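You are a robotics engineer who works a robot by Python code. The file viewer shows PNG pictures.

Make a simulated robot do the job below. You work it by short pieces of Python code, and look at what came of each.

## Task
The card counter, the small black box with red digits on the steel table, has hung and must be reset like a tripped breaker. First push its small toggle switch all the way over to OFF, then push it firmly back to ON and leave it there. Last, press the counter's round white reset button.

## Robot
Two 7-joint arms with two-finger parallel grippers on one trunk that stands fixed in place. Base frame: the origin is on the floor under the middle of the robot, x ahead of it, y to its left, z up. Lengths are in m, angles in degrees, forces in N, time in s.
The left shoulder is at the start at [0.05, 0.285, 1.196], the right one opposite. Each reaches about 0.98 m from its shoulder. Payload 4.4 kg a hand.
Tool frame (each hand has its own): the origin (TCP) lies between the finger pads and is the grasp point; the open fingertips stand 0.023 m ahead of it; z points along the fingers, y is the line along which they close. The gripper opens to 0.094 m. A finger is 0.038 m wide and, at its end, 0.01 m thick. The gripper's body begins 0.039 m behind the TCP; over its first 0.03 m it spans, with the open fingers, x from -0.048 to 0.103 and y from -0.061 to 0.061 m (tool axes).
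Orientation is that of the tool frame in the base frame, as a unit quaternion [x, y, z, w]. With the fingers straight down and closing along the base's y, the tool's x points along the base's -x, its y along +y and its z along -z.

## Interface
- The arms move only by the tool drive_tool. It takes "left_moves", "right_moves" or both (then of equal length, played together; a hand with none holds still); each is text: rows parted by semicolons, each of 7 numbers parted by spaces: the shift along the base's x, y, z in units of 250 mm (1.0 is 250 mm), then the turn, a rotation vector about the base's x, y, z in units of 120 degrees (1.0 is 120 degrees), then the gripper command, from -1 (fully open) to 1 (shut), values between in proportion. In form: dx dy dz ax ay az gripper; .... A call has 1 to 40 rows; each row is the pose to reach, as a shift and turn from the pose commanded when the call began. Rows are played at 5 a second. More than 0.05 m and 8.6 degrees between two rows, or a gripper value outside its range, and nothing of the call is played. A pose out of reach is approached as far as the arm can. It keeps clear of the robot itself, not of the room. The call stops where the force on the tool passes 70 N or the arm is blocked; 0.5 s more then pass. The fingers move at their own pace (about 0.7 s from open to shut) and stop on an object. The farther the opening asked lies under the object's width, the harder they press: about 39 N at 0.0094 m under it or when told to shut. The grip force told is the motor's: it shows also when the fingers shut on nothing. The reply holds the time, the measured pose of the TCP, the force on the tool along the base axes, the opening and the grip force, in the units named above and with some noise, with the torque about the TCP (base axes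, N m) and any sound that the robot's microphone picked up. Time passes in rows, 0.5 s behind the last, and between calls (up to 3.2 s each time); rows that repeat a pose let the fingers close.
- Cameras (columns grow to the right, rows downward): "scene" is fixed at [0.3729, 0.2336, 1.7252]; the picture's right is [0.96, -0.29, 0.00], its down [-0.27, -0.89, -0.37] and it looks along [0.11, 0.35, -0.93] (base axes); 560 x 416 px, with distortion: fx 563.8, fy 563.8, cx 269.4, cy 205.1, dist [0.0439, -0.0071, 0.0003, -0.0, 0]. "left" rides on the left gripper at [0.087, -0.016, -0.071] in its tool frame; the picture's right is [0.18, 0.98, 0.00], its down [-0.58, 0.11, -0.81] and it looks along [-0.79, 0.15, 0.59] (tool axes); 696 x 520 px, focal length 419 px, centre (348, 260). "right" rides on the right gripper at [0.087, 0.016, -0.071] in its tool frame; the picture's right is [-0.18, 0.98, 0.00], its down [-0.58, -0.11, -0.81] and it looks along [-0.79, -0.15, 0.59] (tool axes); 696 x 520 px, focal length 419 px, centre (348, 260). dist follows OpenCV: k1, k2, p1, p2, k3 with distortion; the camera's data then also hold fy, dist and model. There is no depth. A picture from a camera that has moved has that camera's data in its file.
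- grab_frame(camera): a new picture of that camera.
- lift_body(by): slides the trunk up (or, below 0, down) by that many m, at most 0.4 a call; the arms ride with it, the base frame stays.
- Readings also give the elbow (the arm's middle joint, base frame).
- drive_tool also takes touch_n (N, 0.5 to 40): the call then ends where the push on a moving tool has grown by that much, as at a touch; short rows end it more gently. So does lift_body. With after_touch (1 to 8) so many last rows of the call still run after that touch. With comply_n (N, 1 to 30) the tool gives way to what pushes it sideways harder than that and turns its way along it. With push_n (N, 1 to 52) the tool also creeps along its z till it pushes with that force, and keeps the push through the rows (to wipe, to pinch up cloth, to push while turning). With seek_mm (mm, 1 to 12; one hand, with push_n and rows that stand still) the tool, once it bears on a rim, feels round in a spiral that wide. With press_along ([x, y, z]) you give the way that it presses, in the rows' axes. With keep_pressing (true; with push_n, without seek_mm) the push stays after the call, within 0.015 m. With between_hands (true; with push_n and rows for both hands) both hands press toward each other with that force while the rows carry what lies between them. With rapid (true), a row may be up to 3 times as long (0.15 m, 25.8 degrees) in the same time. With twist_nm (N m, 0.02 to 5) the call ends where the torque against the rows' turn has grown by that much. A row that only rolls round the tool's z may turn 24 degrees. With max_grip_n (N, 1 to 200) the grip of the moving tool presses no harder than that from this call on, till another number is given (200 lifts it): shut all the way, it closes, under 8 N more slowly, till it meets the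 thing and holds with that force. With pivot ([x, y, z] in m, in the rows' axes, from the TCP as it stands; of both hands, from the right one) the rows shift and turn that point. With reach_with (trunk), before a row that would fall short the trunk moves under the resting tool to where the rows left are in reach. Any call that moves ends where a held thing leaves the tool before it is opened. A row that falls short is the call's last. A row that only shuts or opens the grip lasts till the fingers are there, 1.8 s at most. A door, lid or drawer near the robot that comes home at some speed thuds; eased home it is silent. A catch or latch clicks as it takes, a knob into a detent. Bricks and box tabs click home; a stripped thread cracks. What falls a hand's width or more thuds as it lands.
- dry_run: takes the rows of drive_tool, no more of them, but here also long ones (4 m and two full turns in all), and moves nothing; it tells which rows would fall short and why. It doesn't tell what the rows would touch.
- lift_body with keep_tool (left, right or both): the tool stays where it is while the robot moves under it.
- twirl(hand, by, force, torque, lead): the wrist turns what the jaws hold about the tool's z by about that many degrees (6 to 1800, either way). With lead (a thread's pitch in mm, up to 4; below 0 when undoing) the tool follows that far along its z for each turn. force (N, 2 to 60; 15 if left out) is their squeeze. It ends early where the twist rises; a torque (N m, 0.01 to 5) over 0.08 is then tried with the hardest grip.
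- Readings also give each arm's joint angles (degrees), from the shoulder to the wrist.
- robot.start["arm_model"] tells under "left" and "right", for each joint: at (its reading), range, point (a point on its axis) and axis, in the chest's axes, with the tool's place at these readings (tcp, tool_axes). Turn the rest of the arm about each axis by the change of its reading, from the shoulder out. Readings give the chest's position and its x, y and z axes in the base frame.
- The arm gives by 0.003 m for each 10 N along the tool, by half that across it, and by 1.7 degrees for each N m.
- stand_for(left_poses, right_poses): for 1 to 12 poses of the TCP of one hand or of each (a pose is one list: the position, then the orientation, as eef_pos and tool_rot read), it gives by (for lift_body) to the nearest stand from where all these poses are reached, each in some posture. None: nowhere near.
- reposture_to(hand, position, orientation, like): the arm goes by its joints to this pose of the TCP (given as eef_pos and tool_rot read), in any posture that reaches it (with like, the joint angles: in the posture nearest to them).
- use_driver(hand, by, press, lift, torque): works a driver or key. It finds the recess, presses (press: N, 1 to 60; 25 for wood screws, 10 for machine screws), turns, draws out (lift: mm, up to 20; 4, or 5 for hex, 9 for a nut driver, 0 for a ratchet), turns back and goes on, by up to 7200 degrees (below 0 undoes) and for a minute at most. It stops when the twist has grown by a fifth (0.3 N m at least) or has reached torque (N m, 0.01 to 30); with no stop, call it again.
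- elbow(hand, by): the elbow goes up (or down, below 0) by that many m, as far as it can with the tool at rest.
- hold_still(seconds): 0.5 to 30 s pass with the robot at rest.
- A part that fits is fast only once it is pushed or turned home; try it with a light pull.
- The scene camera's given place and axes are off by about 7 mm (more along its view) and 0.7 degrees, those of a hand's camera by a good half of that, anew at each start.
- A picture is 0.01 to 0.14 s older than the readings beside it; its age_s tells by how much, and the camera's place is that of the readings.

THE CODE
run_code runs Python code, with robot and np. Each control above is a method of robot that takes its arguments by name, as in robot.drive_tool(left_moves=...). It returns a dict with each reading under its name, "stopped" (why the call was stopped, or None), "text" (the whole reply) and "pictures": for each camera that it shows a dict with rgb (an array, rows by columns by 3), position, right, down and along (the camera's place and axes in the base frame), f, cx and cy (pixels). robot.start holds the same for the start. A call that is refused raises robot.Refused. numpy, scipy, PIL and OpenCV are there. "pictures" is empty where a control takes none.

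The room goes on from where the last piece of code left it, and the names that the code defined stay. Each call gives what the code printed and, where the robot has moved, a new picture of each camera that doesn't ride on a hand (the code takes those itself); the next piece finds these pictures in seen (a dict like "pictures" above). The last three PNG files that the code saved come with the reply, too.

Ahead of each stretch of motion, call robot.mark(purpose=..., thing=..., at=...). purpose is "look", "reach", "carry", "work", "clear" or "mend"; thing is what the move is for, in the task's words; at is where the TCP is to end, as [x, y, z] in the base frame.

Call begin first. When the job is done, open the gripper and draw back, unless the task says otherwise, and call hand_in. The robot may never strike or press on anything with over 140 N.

Request:
begin()

```text
The code runs in /workdir/runs/start0.
time: 0.0
left_eef_pos: [0.3866, 0.4657, 1.0652]
left_tool_rot: [0.0, 1.0, 0.0, 0.0]
left_force: [-0.4, -0.1, 0.0]
left_torque: [0.03, -0.02, -0.03]
left_opening: 0.0938
left_gripper_force: 0.2
left_joint angles: [-0.2, 86.5, 7.3, 129.8, 91.9, -97.7, 39.7]
left_elbow: [0.0696, 0.7005, 1.1736]
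right_eef_pos: [0.5863, 0.0605, 1.0838]
right_tool_rot: [0.001, 1.0, 0.0, 0.0]
right_force: [0.0, -1.0, 0.5]
right_torque: [-0.01, -0.03, 0.01]
right_opening: 0.0939
right_gripper_force: 0.0
right_joint angles: [90.9, 7.6, -84.1, 83.2, -89.9, 96.1, -104.3]
right_elbow: [0.47, -0.319, 1.2052]
trunk travel left (down, up): [-0.275, 0.288]
chest position: [0.0, 0.0006, 1.1957]
chest axes: [[1.0, -0.0002, 0.0], [0.0002, 1.0, 0.0], [0.0, 0.0, 1.0]]
at 0 s; pictures: scene
```

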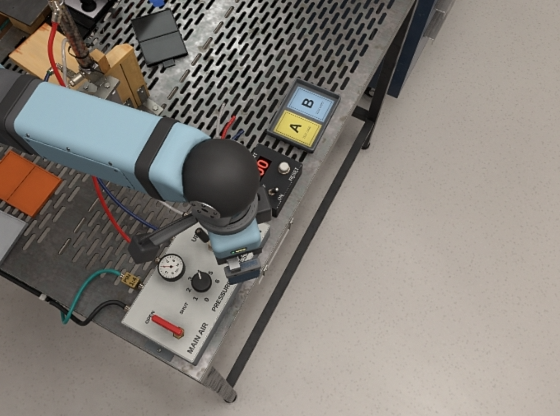

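```python
from PIL import Image
import json
print({k:v for k,v in robot.start.items() if k not in('pictures','text')})
def grab(cam,name=None,scale=1):
    r=robot.grab_frame(camera=cam)
    p=r['pictures'][cam]
    im=Image.fromarray(p['rgb'])
    if scale!=1: im=im.resize((im.width*scale,im.height*scale),Image.LANCZOS)
    if name: im.save(name)
    return p
S0=grab('scene','s0.png',2);L0=grab('left','l0.png');R0=grab('right','r0.png')
for p in (S0,L0,R0): print({k:v for k,v in p.items() if k!='rgb'})
```

```text
{'stopped': None, 'time': 0.0, 'left_eef_pos': [0.3866, 0.4657, 1.0652], 'left_tool_rot': [0.0, 1.0, 0.0, 0.0], 'left_force': [-0.4, -0.1, 0.0], 'left_torque': [0.03, -0.02, -0.03], 'left_opening': 0.0938, 'left_gripper_force': 0.2, 'left_joint angles': [-0.2, 86.5, 7.3, 129.8, 91.9, -97.7, 39.7], 'left_elbow': [0.0696, 0.7005, 1.1736], 'right_eef_pos': [0.5863, 0.0605, 1.0838], 'right_tool_rot': [0.001, 1.0, 0.0, 0.0], 'right_force': [0.0, -1.0, 0.5], 'right_torque': [-0.01, -0.03, 0.01], 'right_opening': 0.0939, 'right_gripper_force': 0.0, 'right_joint angles': [90.9, 7.6, -84.1, 83.2, -89.9, 96.1, -104.3], 'right_elbow': [0.47, -0.319, 1.2052], 'trunk travel left (down, up)': [-0.275, 0.288], 'chest position': [0.0, 0.0006, 1.1957], 'chest axes': [[1.0, -0.0002, 0.0], [0.0002, 1.0, 0.0], [0.0, 0.0, 1.0]], 'arm_model': {'left': {'at': [-0.2, 86.52, 7.3, 129.77, 91.87, -97.7, 39.69], 'range': [[-66.0, 170.0], [-23.0, 147.0], [-147.0, 147.0], [2.0, 144.0], [-164.0, 164.0], [-115.0, 115.0], [-172.0, 172.0]], 'point': [[0.05, 0.2094, 0.0], [0.05, 0.285, 0.0], [0.05, 0.4108, -0.0077], [0.0698, 0.7044, -0.0231], [0.1801, 0.6388, -0.0053], [0.3876, 0.4668, 0.0311], [0.3876, 0.4668, -0.0239]], 'axis': [[0.0, -1.0, 0.0], [1.0, 0.0, -0.0034], [0.0002, -0.9982, 0.0608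], [0.1237, -0.0603, -0.9905], [-0.7628, 0.6326, -0.1338], [-0.6383, -0.7698, 0.0], [0.0002, -0.0002, 1.0]], 'slides': [False, False, False, False, False, False, False], 'tcp': [0.3876, 0.4668, -0.1309], 'tool_axes': [[-1.0, -0.0003, 0.0002], [-0.0003, 1.0, 0.0002], [-0.0002, 0.0002, -1.0]]}, 'right': {'at': [90.85, 7.58, -84.11, 83.16, -89.87, 96.07, -104.28], 'range': [[-66.0, 170.0], [-23.0, 147.0], [-147.0, 147.0], [2.0, 144.0], [-164.0, 164.0], [-115.0, 115.0], [-172.0, 172.0]], 'point': [[0.05, -0.2094, 0.0], [0.05, -0.285, 0.0], [0.1749, -0.3016, 0.0019], [0.4689, -0.3207, 0.0083], [0.5198, -0.2024, 0.0219], [0.5869, 0.0597, 0.0506], [0.5869, 0.0597, -0.0044]], 'axis': [[0.0, -1.0, 0.0], [0.0149, 0.0, -0.9999], [0.9911, -0.1319, 0.0148], [-0.0284, -0.1017, 0.9944], [0.2467, 0.9633, 0.1055], [-0.9687, 0.2481, 0.0], [-0.0001, -0.0003, -1.0]], 'slides': [False, False, False, False, False, False, False], 'tcp': [0.5869, 0.0596, -0.1114], 'tool_axes': [[-1.0, 0.0014, 0.0001], [0.0014, 1.0, -0.0003], [-0.0001, -0.0003, -1.0]]}}}
{'position': array([0.3729, 0.2336, 1.7252]), 'right': array([ 0.9559, -0.2936,  0.    ]), 'down': array([-0.2727, -0.8879, -0.3705]), 'along': array([ 0.1088,  0.3542, -0.9288]), 'f': 563.8, 'cx': 269.4, 'cy': 205.1, 'fy': 563.8, 'dist': array([ 0.0439, -0.0071,  0.0003, -0.    ,  0.    ]), 'model': 'radial', 'age_s': 0.108}
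{'position': array([0.2998, 0.4499, 1.1359]), 'right': array([-1.826e-01,  9.832e-01,  1.000e-04]), 'down': array([0.5818, 0.1079, 0.8061]), 'along': array([ 0.7926,  0.1472, -0.5917]), 'f': 419.3, 'cx': 348.0, 'cy': 260.0, 'age_s': 0.105}
{'position': array([0.5001, 0.0762, 1.1555]), 'right': array([ 0.1857,  0.9826, -0.001 ]), 'down': array([ 0.5804, -0.1089,  0.8071]), 'along': array([ 0.7929, -0.1505, -0.5904]), 'f': 419.3, 'cx': 348.0, 'cy': 260.0, 'age_s': 0.114}
at 0 s; pictures: s0.png, l0.png, r0.png
```

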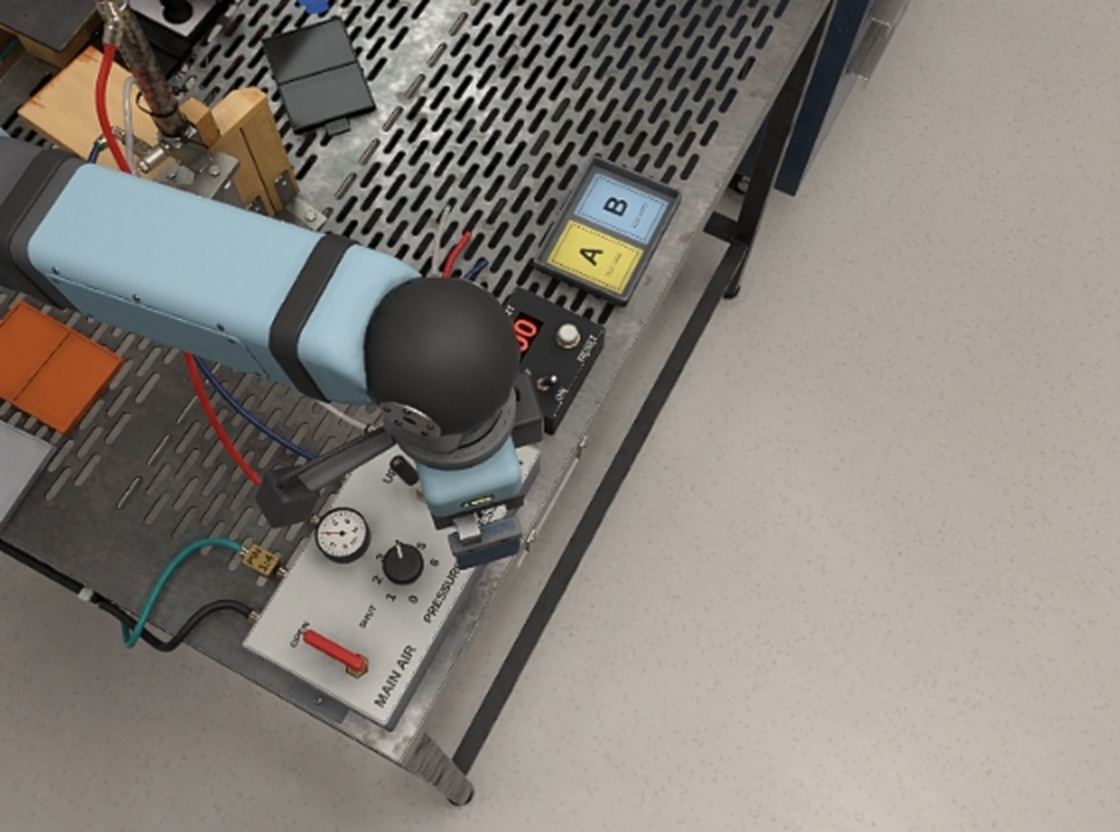

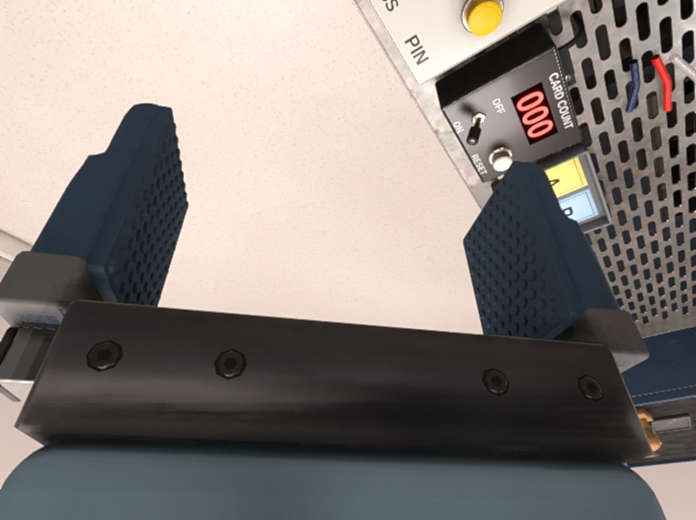

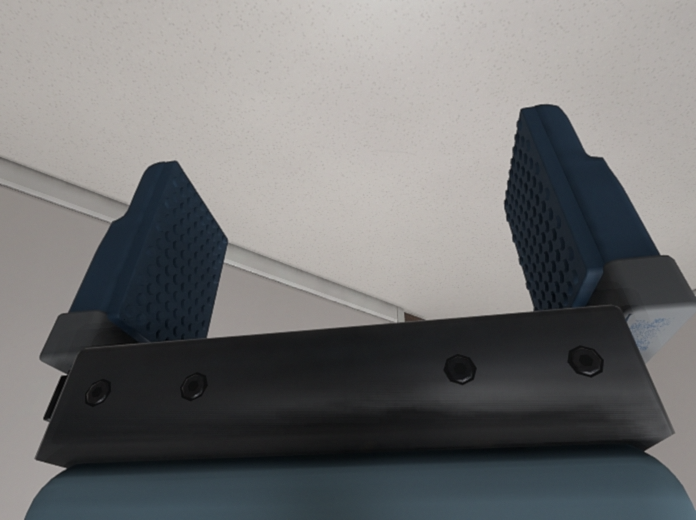

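```python
def crop(p,box,name,s=8):
    im=Image.fromarray(p['rgb']).crop(box); im=im.resize((im.width*s,im.height*s),Image.BICUBIC); im.save(name)
crop(S0,(235,130,325,230),'a.png',10)
crop(L0,(425,10,605,200),'b.png',6)
```

```text
at 0 s; pictures: a.png, b.png
```

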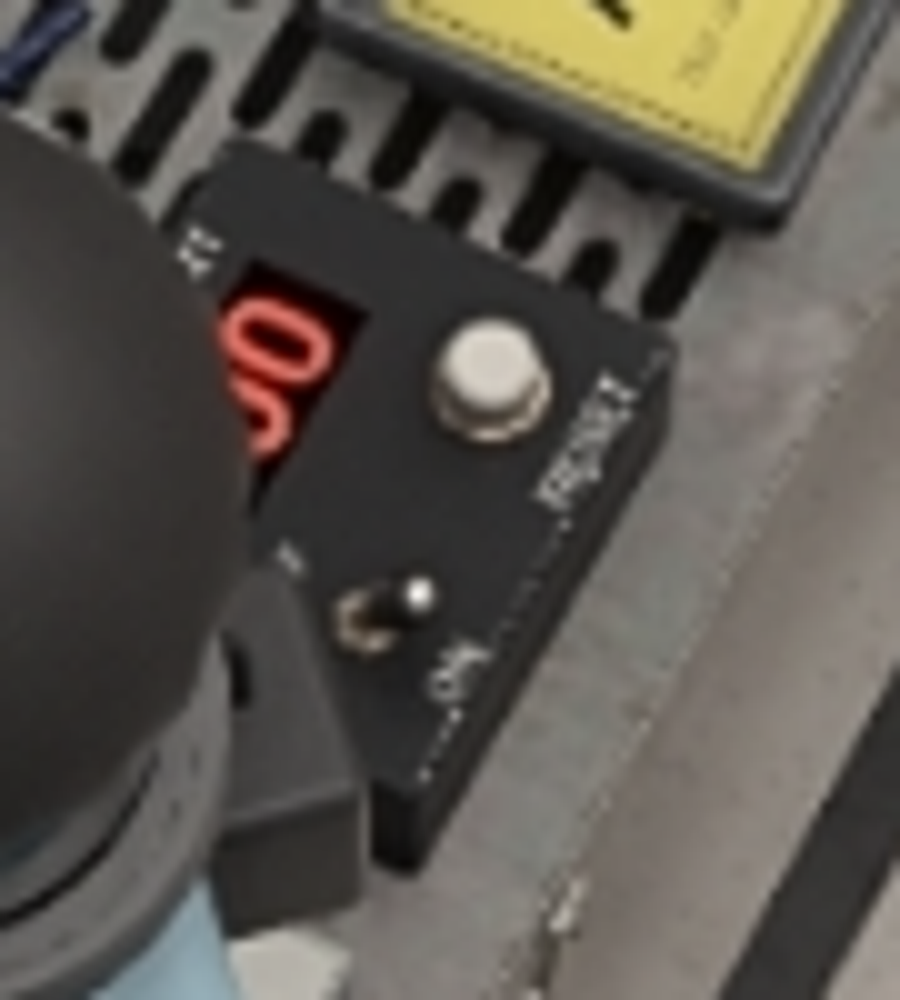

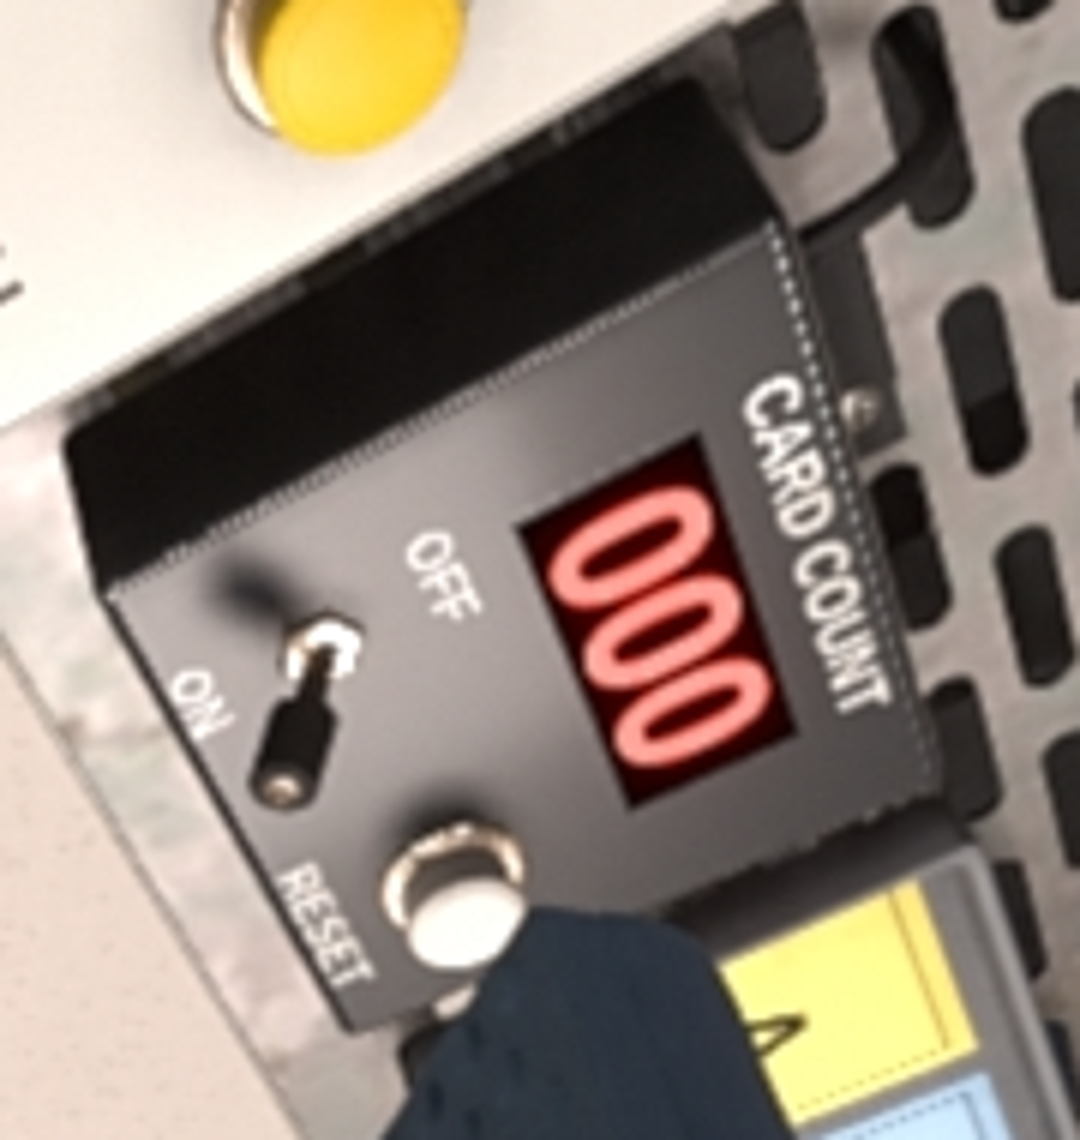

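```python
import cv2
from scipy.spatial.transform import Rotation as Rot
np.set_printoptions(precision=4,suppress=True)
def ray(p,u,v):
    if 'dist' in p:
        K=np.array([[p['f'],0,p['cx']],[0,p['fy'],p['cy']],[0,0,1]])
        x,y=cv2.undistortPoints(np.array([[[u,v]]],float),K,np.array(p['dist'],float))[0,0]
    else: x,y=(u-p['cx'])/p['f'],(v-p['cy'])/p['f']
    d=x*p['right']+y*p['down']+p['along']
    return np.array(p['position']),d/np.linalg.norm(d)
def proj(p,X):
    d=np.array(X)-p['position']; x=d@p['right']/(d@p['along']); y=d@p['down']/(d@p['along'])
    if 'dist' in p:
        r2=x*x+y*y;k=1+p['dist'][0]*r2+p['dist'][1]*r2*r2;x*=k;y*=k
    return np.array([p['cx']+p['f']*x,p['cy']+p['f']*y])
def tri(rays):
    A=np.zeros((3,3));b=np.zeros(3)
    for o,d in rays:
        M=np.eye(3)-np.outer(d,d);A+=M;b+=M@o
    X=np.linalg.solve(A,b)
    return X,[float(np.round(np.linalg.norm(np.cross(X-o,d)),4)) for o,d in rays]
def onz(r,z):
    o,d=r;return o+d*(z-o[2])/d[2]
sa=lambda u,v:(235+u/10,130+v/10)
lb=lambda u,v:(425+u/6,10+v/6)
F={'btn':((490,365),(468,925)),'tip':((416,596),(280,782)),'base':((366,620),(324,655)),
'c_on':((412,795),(105,595)),'c_reset':((675,345),(350,1032)),'c_far':((230,143),(940,795)),'disp1':((370,313),(632,808)),'disp2':((257,257),(800,735)),'c_on_bot':((410,872),(65,440))}
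for k,(a,b) in F.items():
    print(k,tri([ray(S0,*sa(*a)),ray(L0,*lb(*b))]))
```

```text
btn (array([0.5209, 0.6306, 0.8462]), [0.0006, 0.0006])
tip (array([0.4944, 0.588 , 0.8567]), [0.0, 0.0])
base (array([0.4878, 0.5951, 0.8357]), [0.0003, 0.0003])
c_on (array([0.4861, 0.5631, 0.8328]), [0.0002, 0.0002])
c_reset (array([0.5553, 0.6308, 0.8328]), [0.0006, 0.0006])
c_far (array([0.4906, 0.6884, 0.8408]), [0.0013, 0.0013])
disp1 (array([0.506 , 0.6524, 0.8328]), [0.0005, 0.0005])
disp2 (array([0.4901, 0.6693, 0.8324]), [0.0009, 0.0009])
c_on_bot (array([0.4862, 0.5627, 0.7951]), [0.0002, 0.0002])
at 0 s; pictures: none, as the robot has not moved
```

```python
crop(S0,(110,190,300,370),'a.png',6)
crop(L0,(330,0,620,130),'b.png',4)
print(tri([ray(S0,539/2,451/2),ray(L0,419,84)]))
```

```text
(array([0.4663, 0.5367, 0.837 ]), [0.0005, 0.0005])
at 0 s; pictures: a.png, b.png
```

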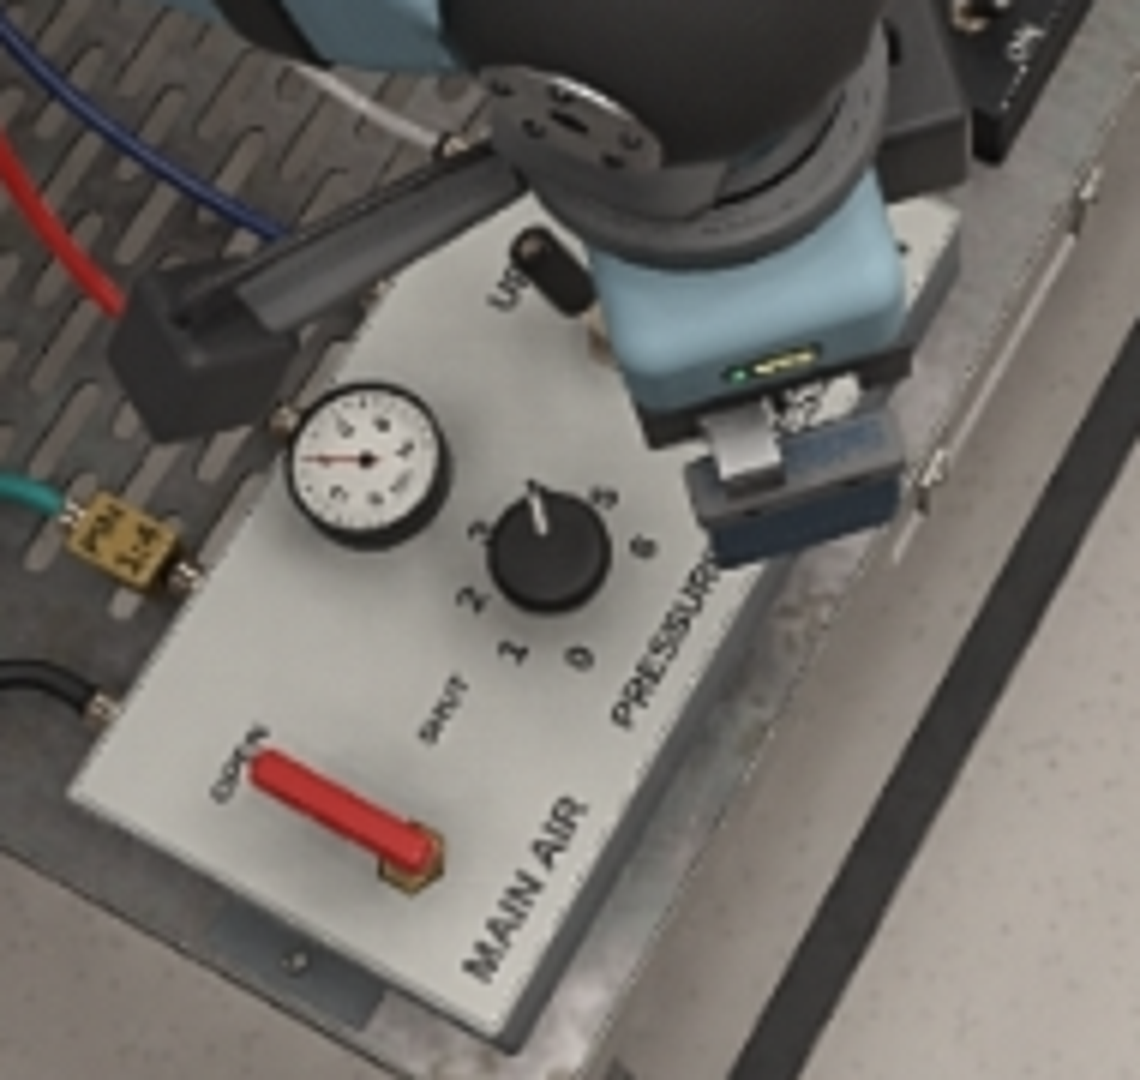

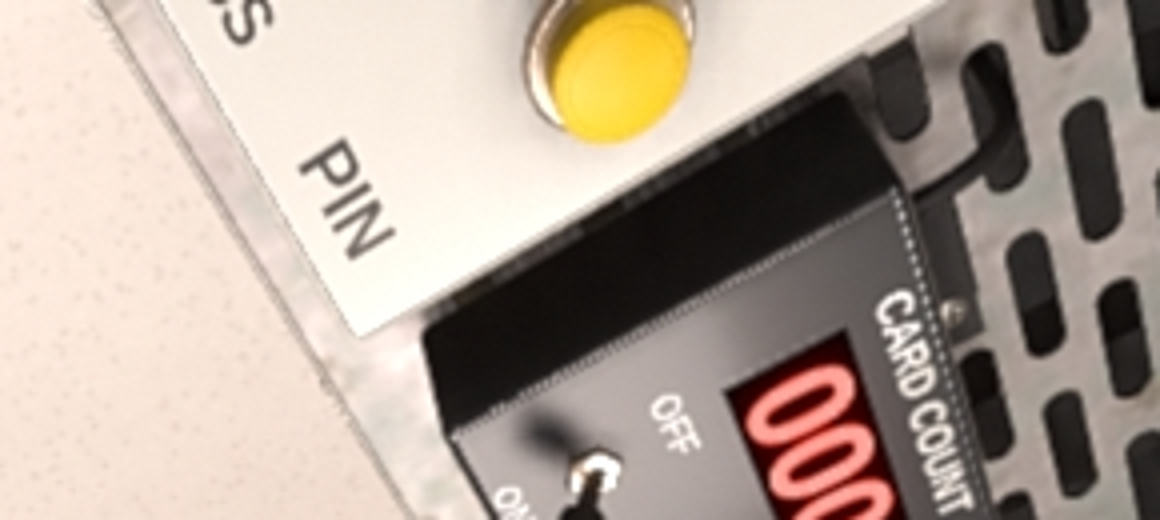

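```python
sc=lambda u,v:(110+u/6,190+v/6)
B=onz(ray(S0,*sc(610,340)),0.84);print('lever base',B)
c1=onz(ray(S0,*sc(497,1035)),0.837);c2=onz(ray(S0,*sc(70,797)),0.837);c3=onz(ray(S0,*sc(958,212)),0.837)
print(c1,c2,c3,np.degrees(np.arctan2(*(c3-c1)[[1,0]])),np.degrees(np.arctan2(*(c2-c1)[[1,0]])))
e=(c3-c1)/np.linalg.norm(c3-c1)
o,d=ray(S0,*sc(533,243)); t=((B-o)@e)/(d@e); print('lever tip',o+t*d)
print('yellow',onz(ray(L0,330+620/4,72/4),0.85))
def rows(R): return ';'.join(' '.join('%.5f'%x for x in r) for r in R)
def gcmd(op): return 1-2*op/0.094
def row(d,rv,g): return list(np.array(d)/0.25)+list(np.array(rv)/120)+[g]
P0=np.array(robot.start['left_eef_pos'])
H=np.array([0.492,0.590,0.93])
print(robot.dry_run(left_moves=rows([row(H-P0,[0,0,44.4],gcmd(0.034)),row(H-P0+[0,0,-0.065],[0,0,44.4],gcmd(0.034)),row(np.array([0.521,0.631,0.865])-P0,[0,0,44.4],1)]))['text'])
```

```text
lever base [0.3645 0.5288 0.84  ]
[0.29   0.3602 0.837 ] [0.1988 0.4511 0.837 ] [0.4667 0.5374 0.837 ] 45.079821242898205 135.10950433322196
lever tip [0.3528 0.5405 0.8985]
yellow [0.4072 0.5598 0.85  ]
every row is in reach
at 0 s; pictures: scene
```

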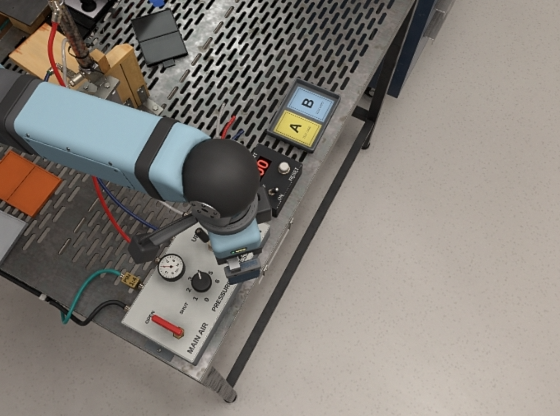

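```python
def ease(n): 
    t=np.arange(1,n+1)/n; return t*t*(3-2*t)
def show(r):
    print({k:r[k] for k in r if k.startswith('left') or k in('stopped','time')})
    print([l for l in r['text'].split('\n') if not l.startswith(('left_','right_','chest','trunk','time'))])
H=np.array([0.491,0.592,0.925]); G=gcmd(0.036)
robot.mark(purpose='reach',thing="card counter's toggle switch",at=H.tolist())
r=robot.drive_tool(left_moves=rows([row((H-P0)*s,[0,0,45*s],-1+(G+1)*s) for s in ease(10)]))
show(r)
L1=grab('left','l1.png',2)
print({k:v for k,v in L1.items() if k!='rgb'})
```

```text
{'stopped': None, 'time': 2.8, 'left_eef_pos': [0.4919, 0.5922, 0.9247], 'left_tool_rot': [-0.383, 0.924, 0.0, -0.001], 'left_force': [-0.2, 0.1, -0.1], 'left_torque': [-0.01, 0.01, -0.02], 'left_opening': 0.0407, 'left_gripper_force': 0.1, 'left_joint angles': [-41.3, 108.1, 14.7, 101.6, 99.3, -60.4, 62.9], 'left_elbow': [0.154, 0.6837, 1.2829], "left joints allow a turn about the tool's z of": [230.0, -110.0]}
["left joints allow a turn about the tool's z of: [230.0, -110.0]"]
{'position': array([0.4422, 0.5198, 0.9951]), 'right': array([-0.8256,  0.5643, -0.0002]), 'down': array([0.3347, 0.49  , 0.8049]), 'along': array([ 0.4542,  0.6646, -0.5933]), 'f': 419.3, 'cx': 348.0, 'cy': 260.0, 'age_s': 0.109}
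at 3 s; pictures: scene, l1.png
```

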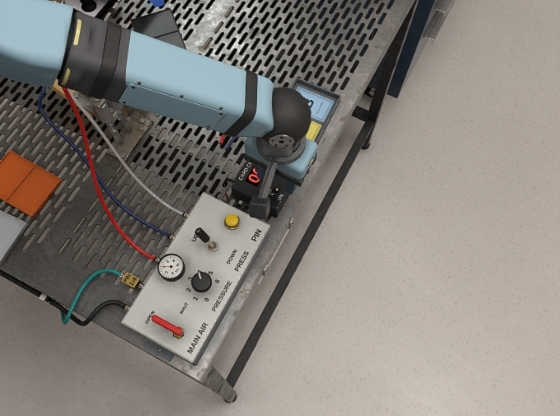

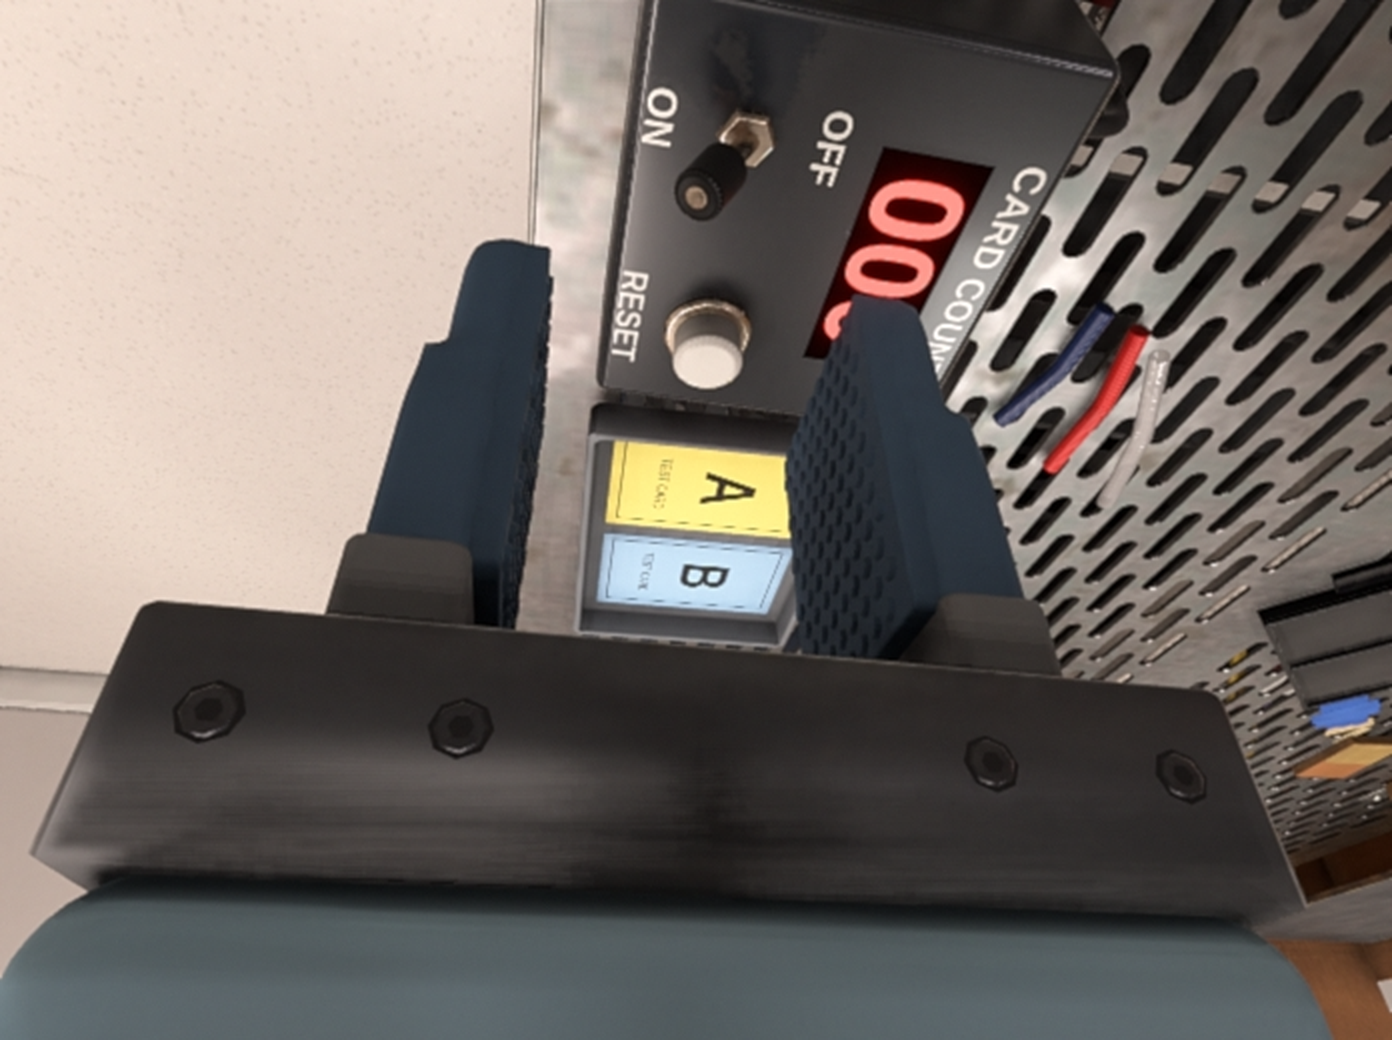

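```python
crop(L1,(290,20,450,210),'a.png',6)
S1=seen['scene']
l1=lambda u,v:(u/2,v/2)
F1={'btn':(706,362),'tip':(696,197),'base':(747,138),'c_reset':(603,384),'disp1':(804,356)}
for k,c in F1.items():
    a,b=F[k]
    print(k,'L0+L1',tri([ray(L0,*lb(*b)),ray(L1,*l1(*c))]),'all',tri([ray(S0,*sa(*a)),ray(L0,*lb(*b)),ray(L1,*l1(*c))]))
print('d3',tri([ray(L0,*lb(515,526)),ray(L1,*l1(885,148))]))
print('d4',tri([ray(L0,*lb(698,432)),ray(L1,*l1(994,168))]))
print('cfar2',tri([ray(L0,*lb(775,222)),ray(L1,*l1(1112,73))]))
def toolR(r): return Rot.from_quat(r['left_tool_rot']).as_matrix()
T=np.array(r['left_eef_pos']);Rm=toolR(r)
im=cv2.resize(L1['rgb'],None,fx=2,fy=2,interpolation=cv2.INTER_CUBIC)
for sy in(-1,1):
  for sx in(-1,0,1):
    for w in (0,0.01):
      u=proj(L1,T+Rm@np.array([sx*0.019,sy*(0.02+w),0.023]))*2
      cv2.circle(im,tuple(int(x) for x in u),4,(0,255,0),-1)
Image.fromarray(im).save('b.png')
```

```text
btn L0+L1 (array([0.51  , 0.6227, 0.8615]), [0.0008, 0.0008]) all (array([0.5186, 0.6303, 0.8493]), [0.0025, 0.0008, 0.0032])
tip L0+L1 (array([0.4876, 0.5847, 0.8676]), [0.002, 0.002]) all (array([0.4927, 0.5884, 0.8591]), [0.0019, 0.0015, 0.0033])
base L0+L1 (array([0.4805, 0.5911, 0.8481]), [0.0014, 0.0014]) all (array([0.4854, 0.5948, 0.8391]), [0.0024, 0.001, 0.0032])
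c_reset L0+L1 (array([0.532 , 0.6151, 0.8617]), [0.0009, 0.0009]) all (array([0.5534, 0.6319, 0.8345]), [0.0029, 0.0014, 0.0043])
disp1 L0+L1 (array([0.497 , 0.6445, 0.8475]), [0.0012, 0.0012]) all (array([0.5029, 0.6505, 0.8386]), [0.0028, 0.0012, 0.0032])
d3 (array([0.4609, 0.6092, 0.8439]), [0.0017, 0.0017])
d4 (array([0.4452, 0.6256, 0.8431]), [0.0015, 0.0015])
cfar2 (array([0.4215, 0.623 , 0.838 ]), [0.0015, 0.0015])
at 3 s; pictures: a.png, b.png
```

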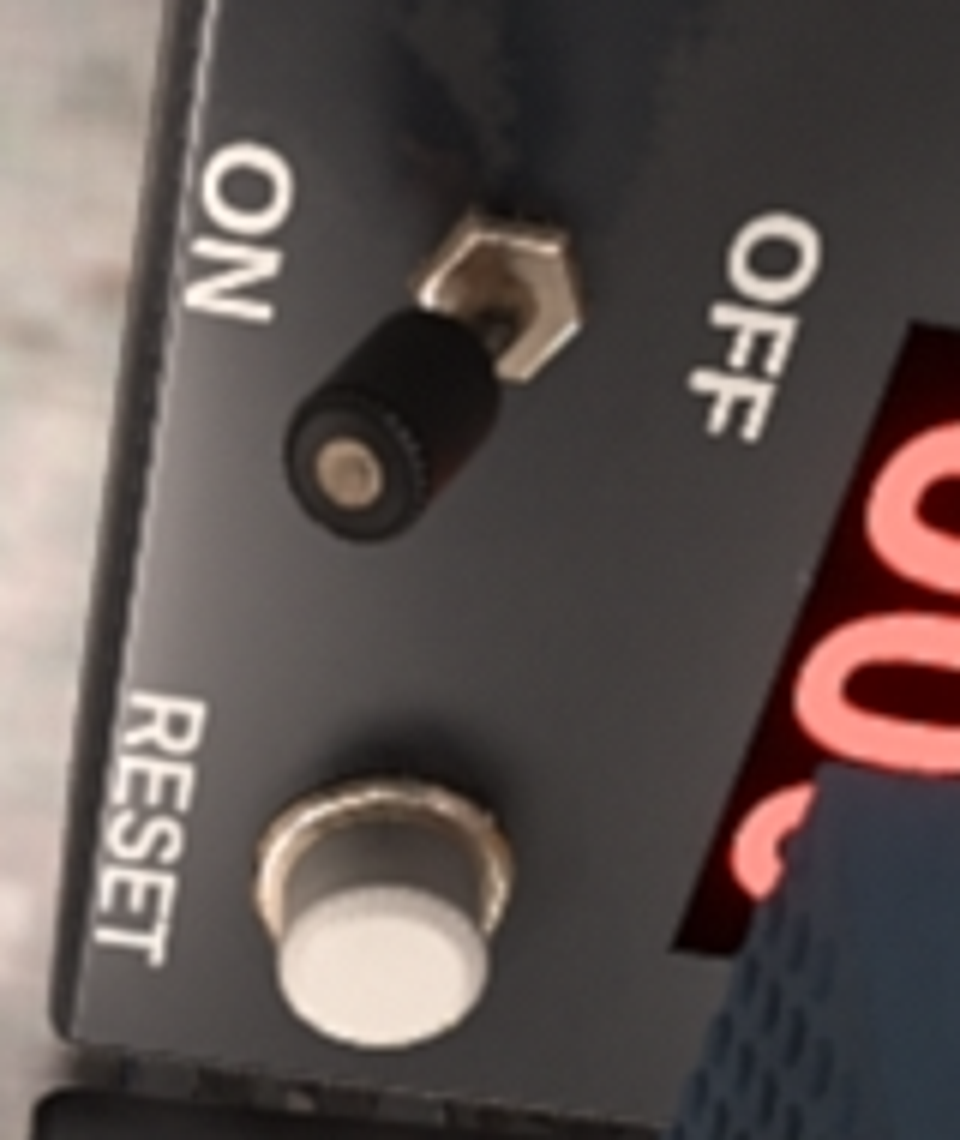

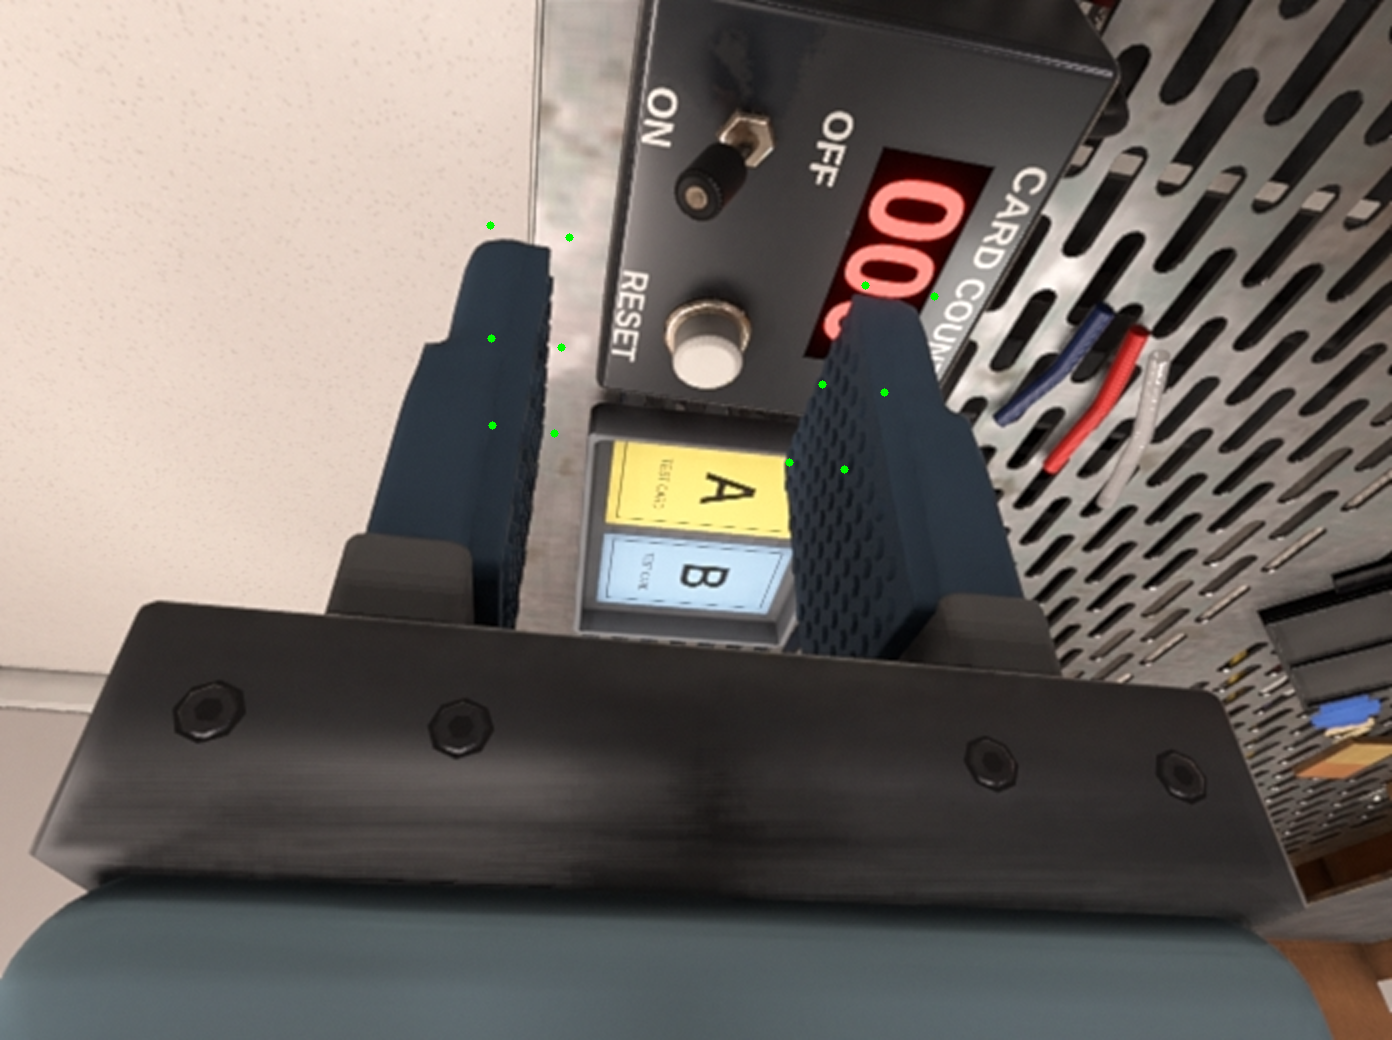

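```python
rr=robot.grab_frame(camera='left'); show(rr); L1b=rr['pictures']['left']
print({k:v for k,v in L1b.items() if k!='rgb'})
crop(L1b,(200,0,580,330),'a.png',3)
crop(S1,(190,140,310,270),'b.png',8)
crop(L0,(60,80,620,280),'c.png',2)
```

```text
{'stopped': None}
['taken']
{'position': array([0.4422, 0.5198, 0.9951]), 'right': array([-0.8256,  0.5643, -0.0002]), 'down': array([0.3347, 0.49  , 0.8049]), 'along': array([ 0.4542,  0.6646, -0.5933]), 'f': 419.3, 'cx': 348.0, 'cy': 260.0, 'age_s': 0.109}
at 3 s; pictures: a.png, b.png, c.png
```

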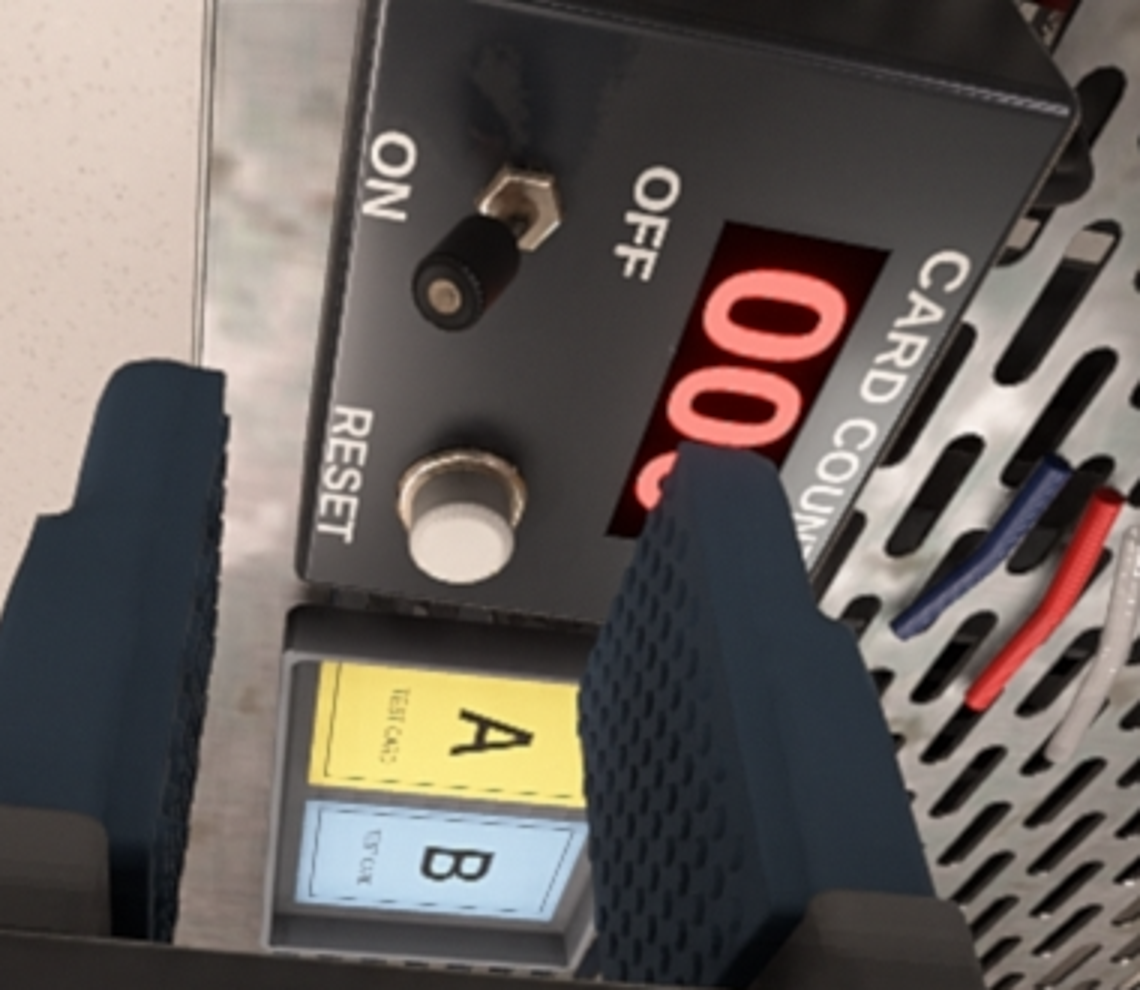

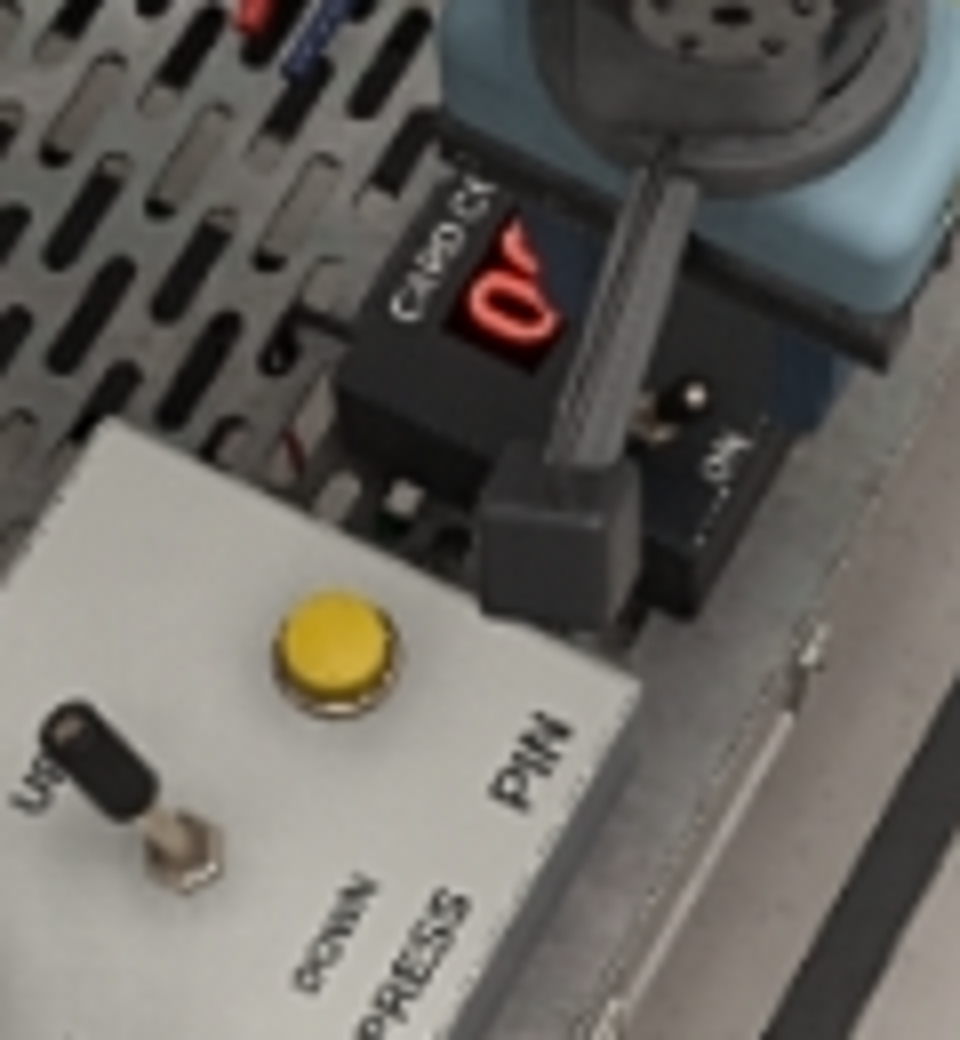

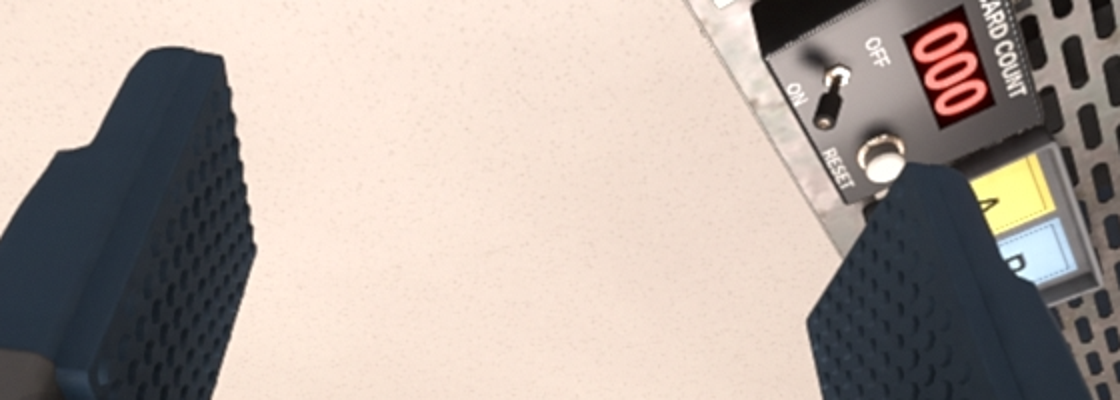

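```python
from scipy.optimize import least_squares
la=lambda u,v:(200+u/3,v/3)
s1=lambda u,v:(190+u/8,140+v/8)
l1c=lambda u,v:(290+u/6,20+v/6)
obs={
'btn':[('S',sa(490,365)),('L0',lb(468,924)),('L1',l1c(383,972))],
'tip':[('S',sa(418,595)),('L0',lb(281,786)),('L1',l1c(349,472))],
'base':[('S',sa(368,617)),('L0',lb(324,657)),('L1',l1c(502,305))],
'c_on':[('S',sa(412,795)),('L0',lb(105,595))],
'c_reset':[('S',sa(672,345)),('L0',lb(350,1032)),('L1',l1c(70,1038))],
'd1':[('S',sa(370,313)),('L0',lb(632,808)),('L1',l1c(672,950))],
'd2':[('S',sa(257,257)),('L0',lb(800,735))],
'd3':[('S',s1(532,376)),('L0',lb(515,526)),('L1',la(726,221))],
'd4':[('S',s1(443,328)),('L0',lb(698,432)),('L1',la(891,251))],
'cf':[('S',s1(338,385)),('L0',lb(778,222)),('L1',la(1072,112))],
'O_on':[('L0',lb(193,690)),('L1',l1c(248,185))],
'O_off':[('L0',lb(430,553)),('L1',l1c(775,252))],
'pan':[('S',s1(640,680)),('L0',(330+358/4,337/4))],
'yel':[('S',s1(336,640)),('L0',(330+621/4,73/4))],
'redend':[('S',(467/2,235/2)),('L0',(668,110)),('L1',la(977,705))],
}
plane=['d1','d2','d3','d4','O_on','O_off']
cams={'S':S0,'L0':L0,'L1':L1}
poses={'L0':(P0,toolR(robot.start),0.0938),'L1':(T,Rm,0.0407)}
fing=[('L0',(1,-1),(171.5,108)),('L0',(-1,-1),(187.5,205)),('L0',(1,1),(513.5,162)),('L0',(-1,1),(464,240)),('L1',(1,-1),(274.5,124)),('L1',(1,1),(426.3,147.7)),('L1',(-1,1),(393,232))]
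def adj(p,e):
    M=np.array([p['right'],p['down'],p['along']]).T
    M2=M@Rot.from_rotvec(e[3:6]).as_matrix()
    q=dict(p);q['position']=p['position']+M@e[:3];q['right'],q['down'],q['along']=M2.T
    return q
names=list(obs)
def unpack(x):
    C={k:adj(c,x[:6] if k=='S' else x[6:12]) for k,c in cams.items()}
    return C,dict(zip(names,x[16:].reshape(-1,3)))
def res(x):
    C,X=unpack(x);o=[]
    o+=list(x[:3]/[0.004,0.004,0.007])+list(x[3:6]/np.radians(0.45))+list(x[6:9]/0.0025)+list(x[9:12]/np.radians(0.27))
    o+=[(x[12]-0.018)/0.001,(x[13]-0.0005)/0.001,(x[14]-0.0225)/0.001]
    for n in names:
        for c,uv in obs[n]: o+=list((proj(C[c],X[n])-uv)/((0.6 if c=='S' else 0.8)*(3 if n=='redend' else 1)))
    for n in plane:o.append((X[n][2]-x[15])/0.0003)
    for c,(sx,sy),uv in fing:
        t,R_,op=poses[c];o+=list((proj(C[c],t+R_@np.array([sx*x[12],sy*(op/2+x[13]),x[14]]))-uv)/2)
    return np.array(o)
x0=np.r_[np.zeros(12),0.018,0.0005,0.0225,0.835,np.concatenate([tri([ray(cams[c],*uv) for c,uv in obs[n]])[0] for n in names])]
s=least_squares(res,x0,x_scale=0.001,loss='soft_l1');C,X=unpack(s.x)
sd=np.sqrt(np.diag(np.linalg.inv(s.jac.T@s.jac)))
print(s.cost,s.x[:16]);print(np.round(res(s.x),1))
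for i,n in enumerate(names):print(n,X[n],sd[16+3*i:19+3*i])
```

```text
7.692898528220819 [-0.0012  0.0004 -0.0018  0.0016 -0.0074 -0.0021  0.0008  0.0005 -0.0035
  0.0028  0.007   0.0009  0.0183  0.001   0.0228  0.8416]
[-0.3  0.1 -0.3  0.2 -0.9 -0.3  0.3  0.2 -1.4  0.6  1.5  0.2  0.3  0.5
  0.3 -0.1 -0.2 -0.1  0.1 -0.  -0.1  0.4 -0.   0.3  0.3  0.1 -0.2 -0.2
  0.5 -0.1 -0.2 -0.   0.2 -0.1 -0.2 -0.1 -0.  -1.2 -0.3  0.9 -0.2 -0.9
 -0.1  0.1 -0.1  0.1  0.3  0.1 -0.2 -0.2 -0.1 -0.1  0.1  1.  -0.1 -0.1
  0.1  0.3 -0.  -0.1  0.3 -0.2  0.1  0.1  0.1 -0.1 -1.  -0.1  0.1 -0.
 -0.2  0.2 -0.8 -0.2  0.1 -0.2 -0.3 -0.   0.1  0.1  0.8  0.4  0.2  0.1
  0.4  0.2  0.1  0.7 -0.3  0.   0.2  0.3 -0.3 -0.  -0.  -0.  -0.1  0.1
  0.  -0.3  0.1 -0.1  0.3 -0.2 -0.2 -0.6 -0.3  0.4  0.2  0.8  0.5 -0.2
 -0.3]
btn [0.512  0.6305 0.8542] [0.0013 0.002  0.0029]
tip [0.4865 0.5881 0.8653] [0.0011 0.0016 0.0031]
base [0.4792 0.5946 0.8451] [0.0009 0.0015 0.0031]
c_on [0.4775 0.5631 0.8423] [0.0016 0.0015 0.0036]
c_reset [0.5442 0.6306 0.8426] [0.0022 0.0024 0.0037]
d1 [0.4972 0.6517 0.8416] [0.0007 0.0015 0.0023]
d2 [0.4811 0.6681 0.8416] [0.0009 0.0017 0.0023]
d3 [0.4584 0.6124 0.8416] [0.0006 0.0012 0.0023]
d4 [0.442  0.6286 0.8416] [0.0006 0.0013 0.0023]
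cf [0.4175 0.6254 0.8381] [0.0006 0.0011 0.002 ]
O_on [0.4891 0.5807 0.8417] [0.0008 0.0011 0.0023]
O_off [0.4638 0.6031 0.8416] [0.0006 0.0012 0.0023]
pan [0.4591 0.5377 0.8448] [0.0016 0.0014 0.0037]
yel [0.4007 0.5596 0.8592] [0.0014 0.0017 0.0043]
redend [0.462  0.7757 0.8085] [0.0017 0.0049 0.0049]
at 3 s; pictures: none, as the robot has not moved
```

```python
ON=np.array([1,-1,0])/2**.5; E=np.array([1,1,0])/2**.5
cur=H.copy()
base=X['base'].copy()
tgt=base+0.002*ON; tgt[2]=0.878
robot.mark(purpose='reach',thing="card counter's toggle switch",at=tgt.tolist())
r=robot.drive_tool(left_moves=rows([row((tgt-cur)*s,[0,0,0],G) for s in ease(6)]))
cur=tgt.copy();show(r);r2=r
L2=grab('left','l2.png',2)
```

```text
{'stopped': None, 'time': 4.2, 'left_eef_pos': [0.4815, 0.5959, 0.8772], 'left_tool_rot': [-0.383, 0.924, 0.0, -0.001], 'left_force': [-0.2, -0.2, 0.3], 'left_torque': [-0.01, 0.01, -0.02], 'left_opening': 0.0364, 'left_gripper_force': 0.0, 'left_joint angles': [-48.0, 108.9, 14.8, 100.8, 97.9, -54.1, 63.5], 'left_elbow': [0.1685, 0.6799, 1.2712], "left joints allow a turn about the tool's z of": [230.0, -110.0]}
["left joints allow a turn about the tool's z of: [230.0, -110.0]"]
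at 4 s; pictures: scene, l2.png
```

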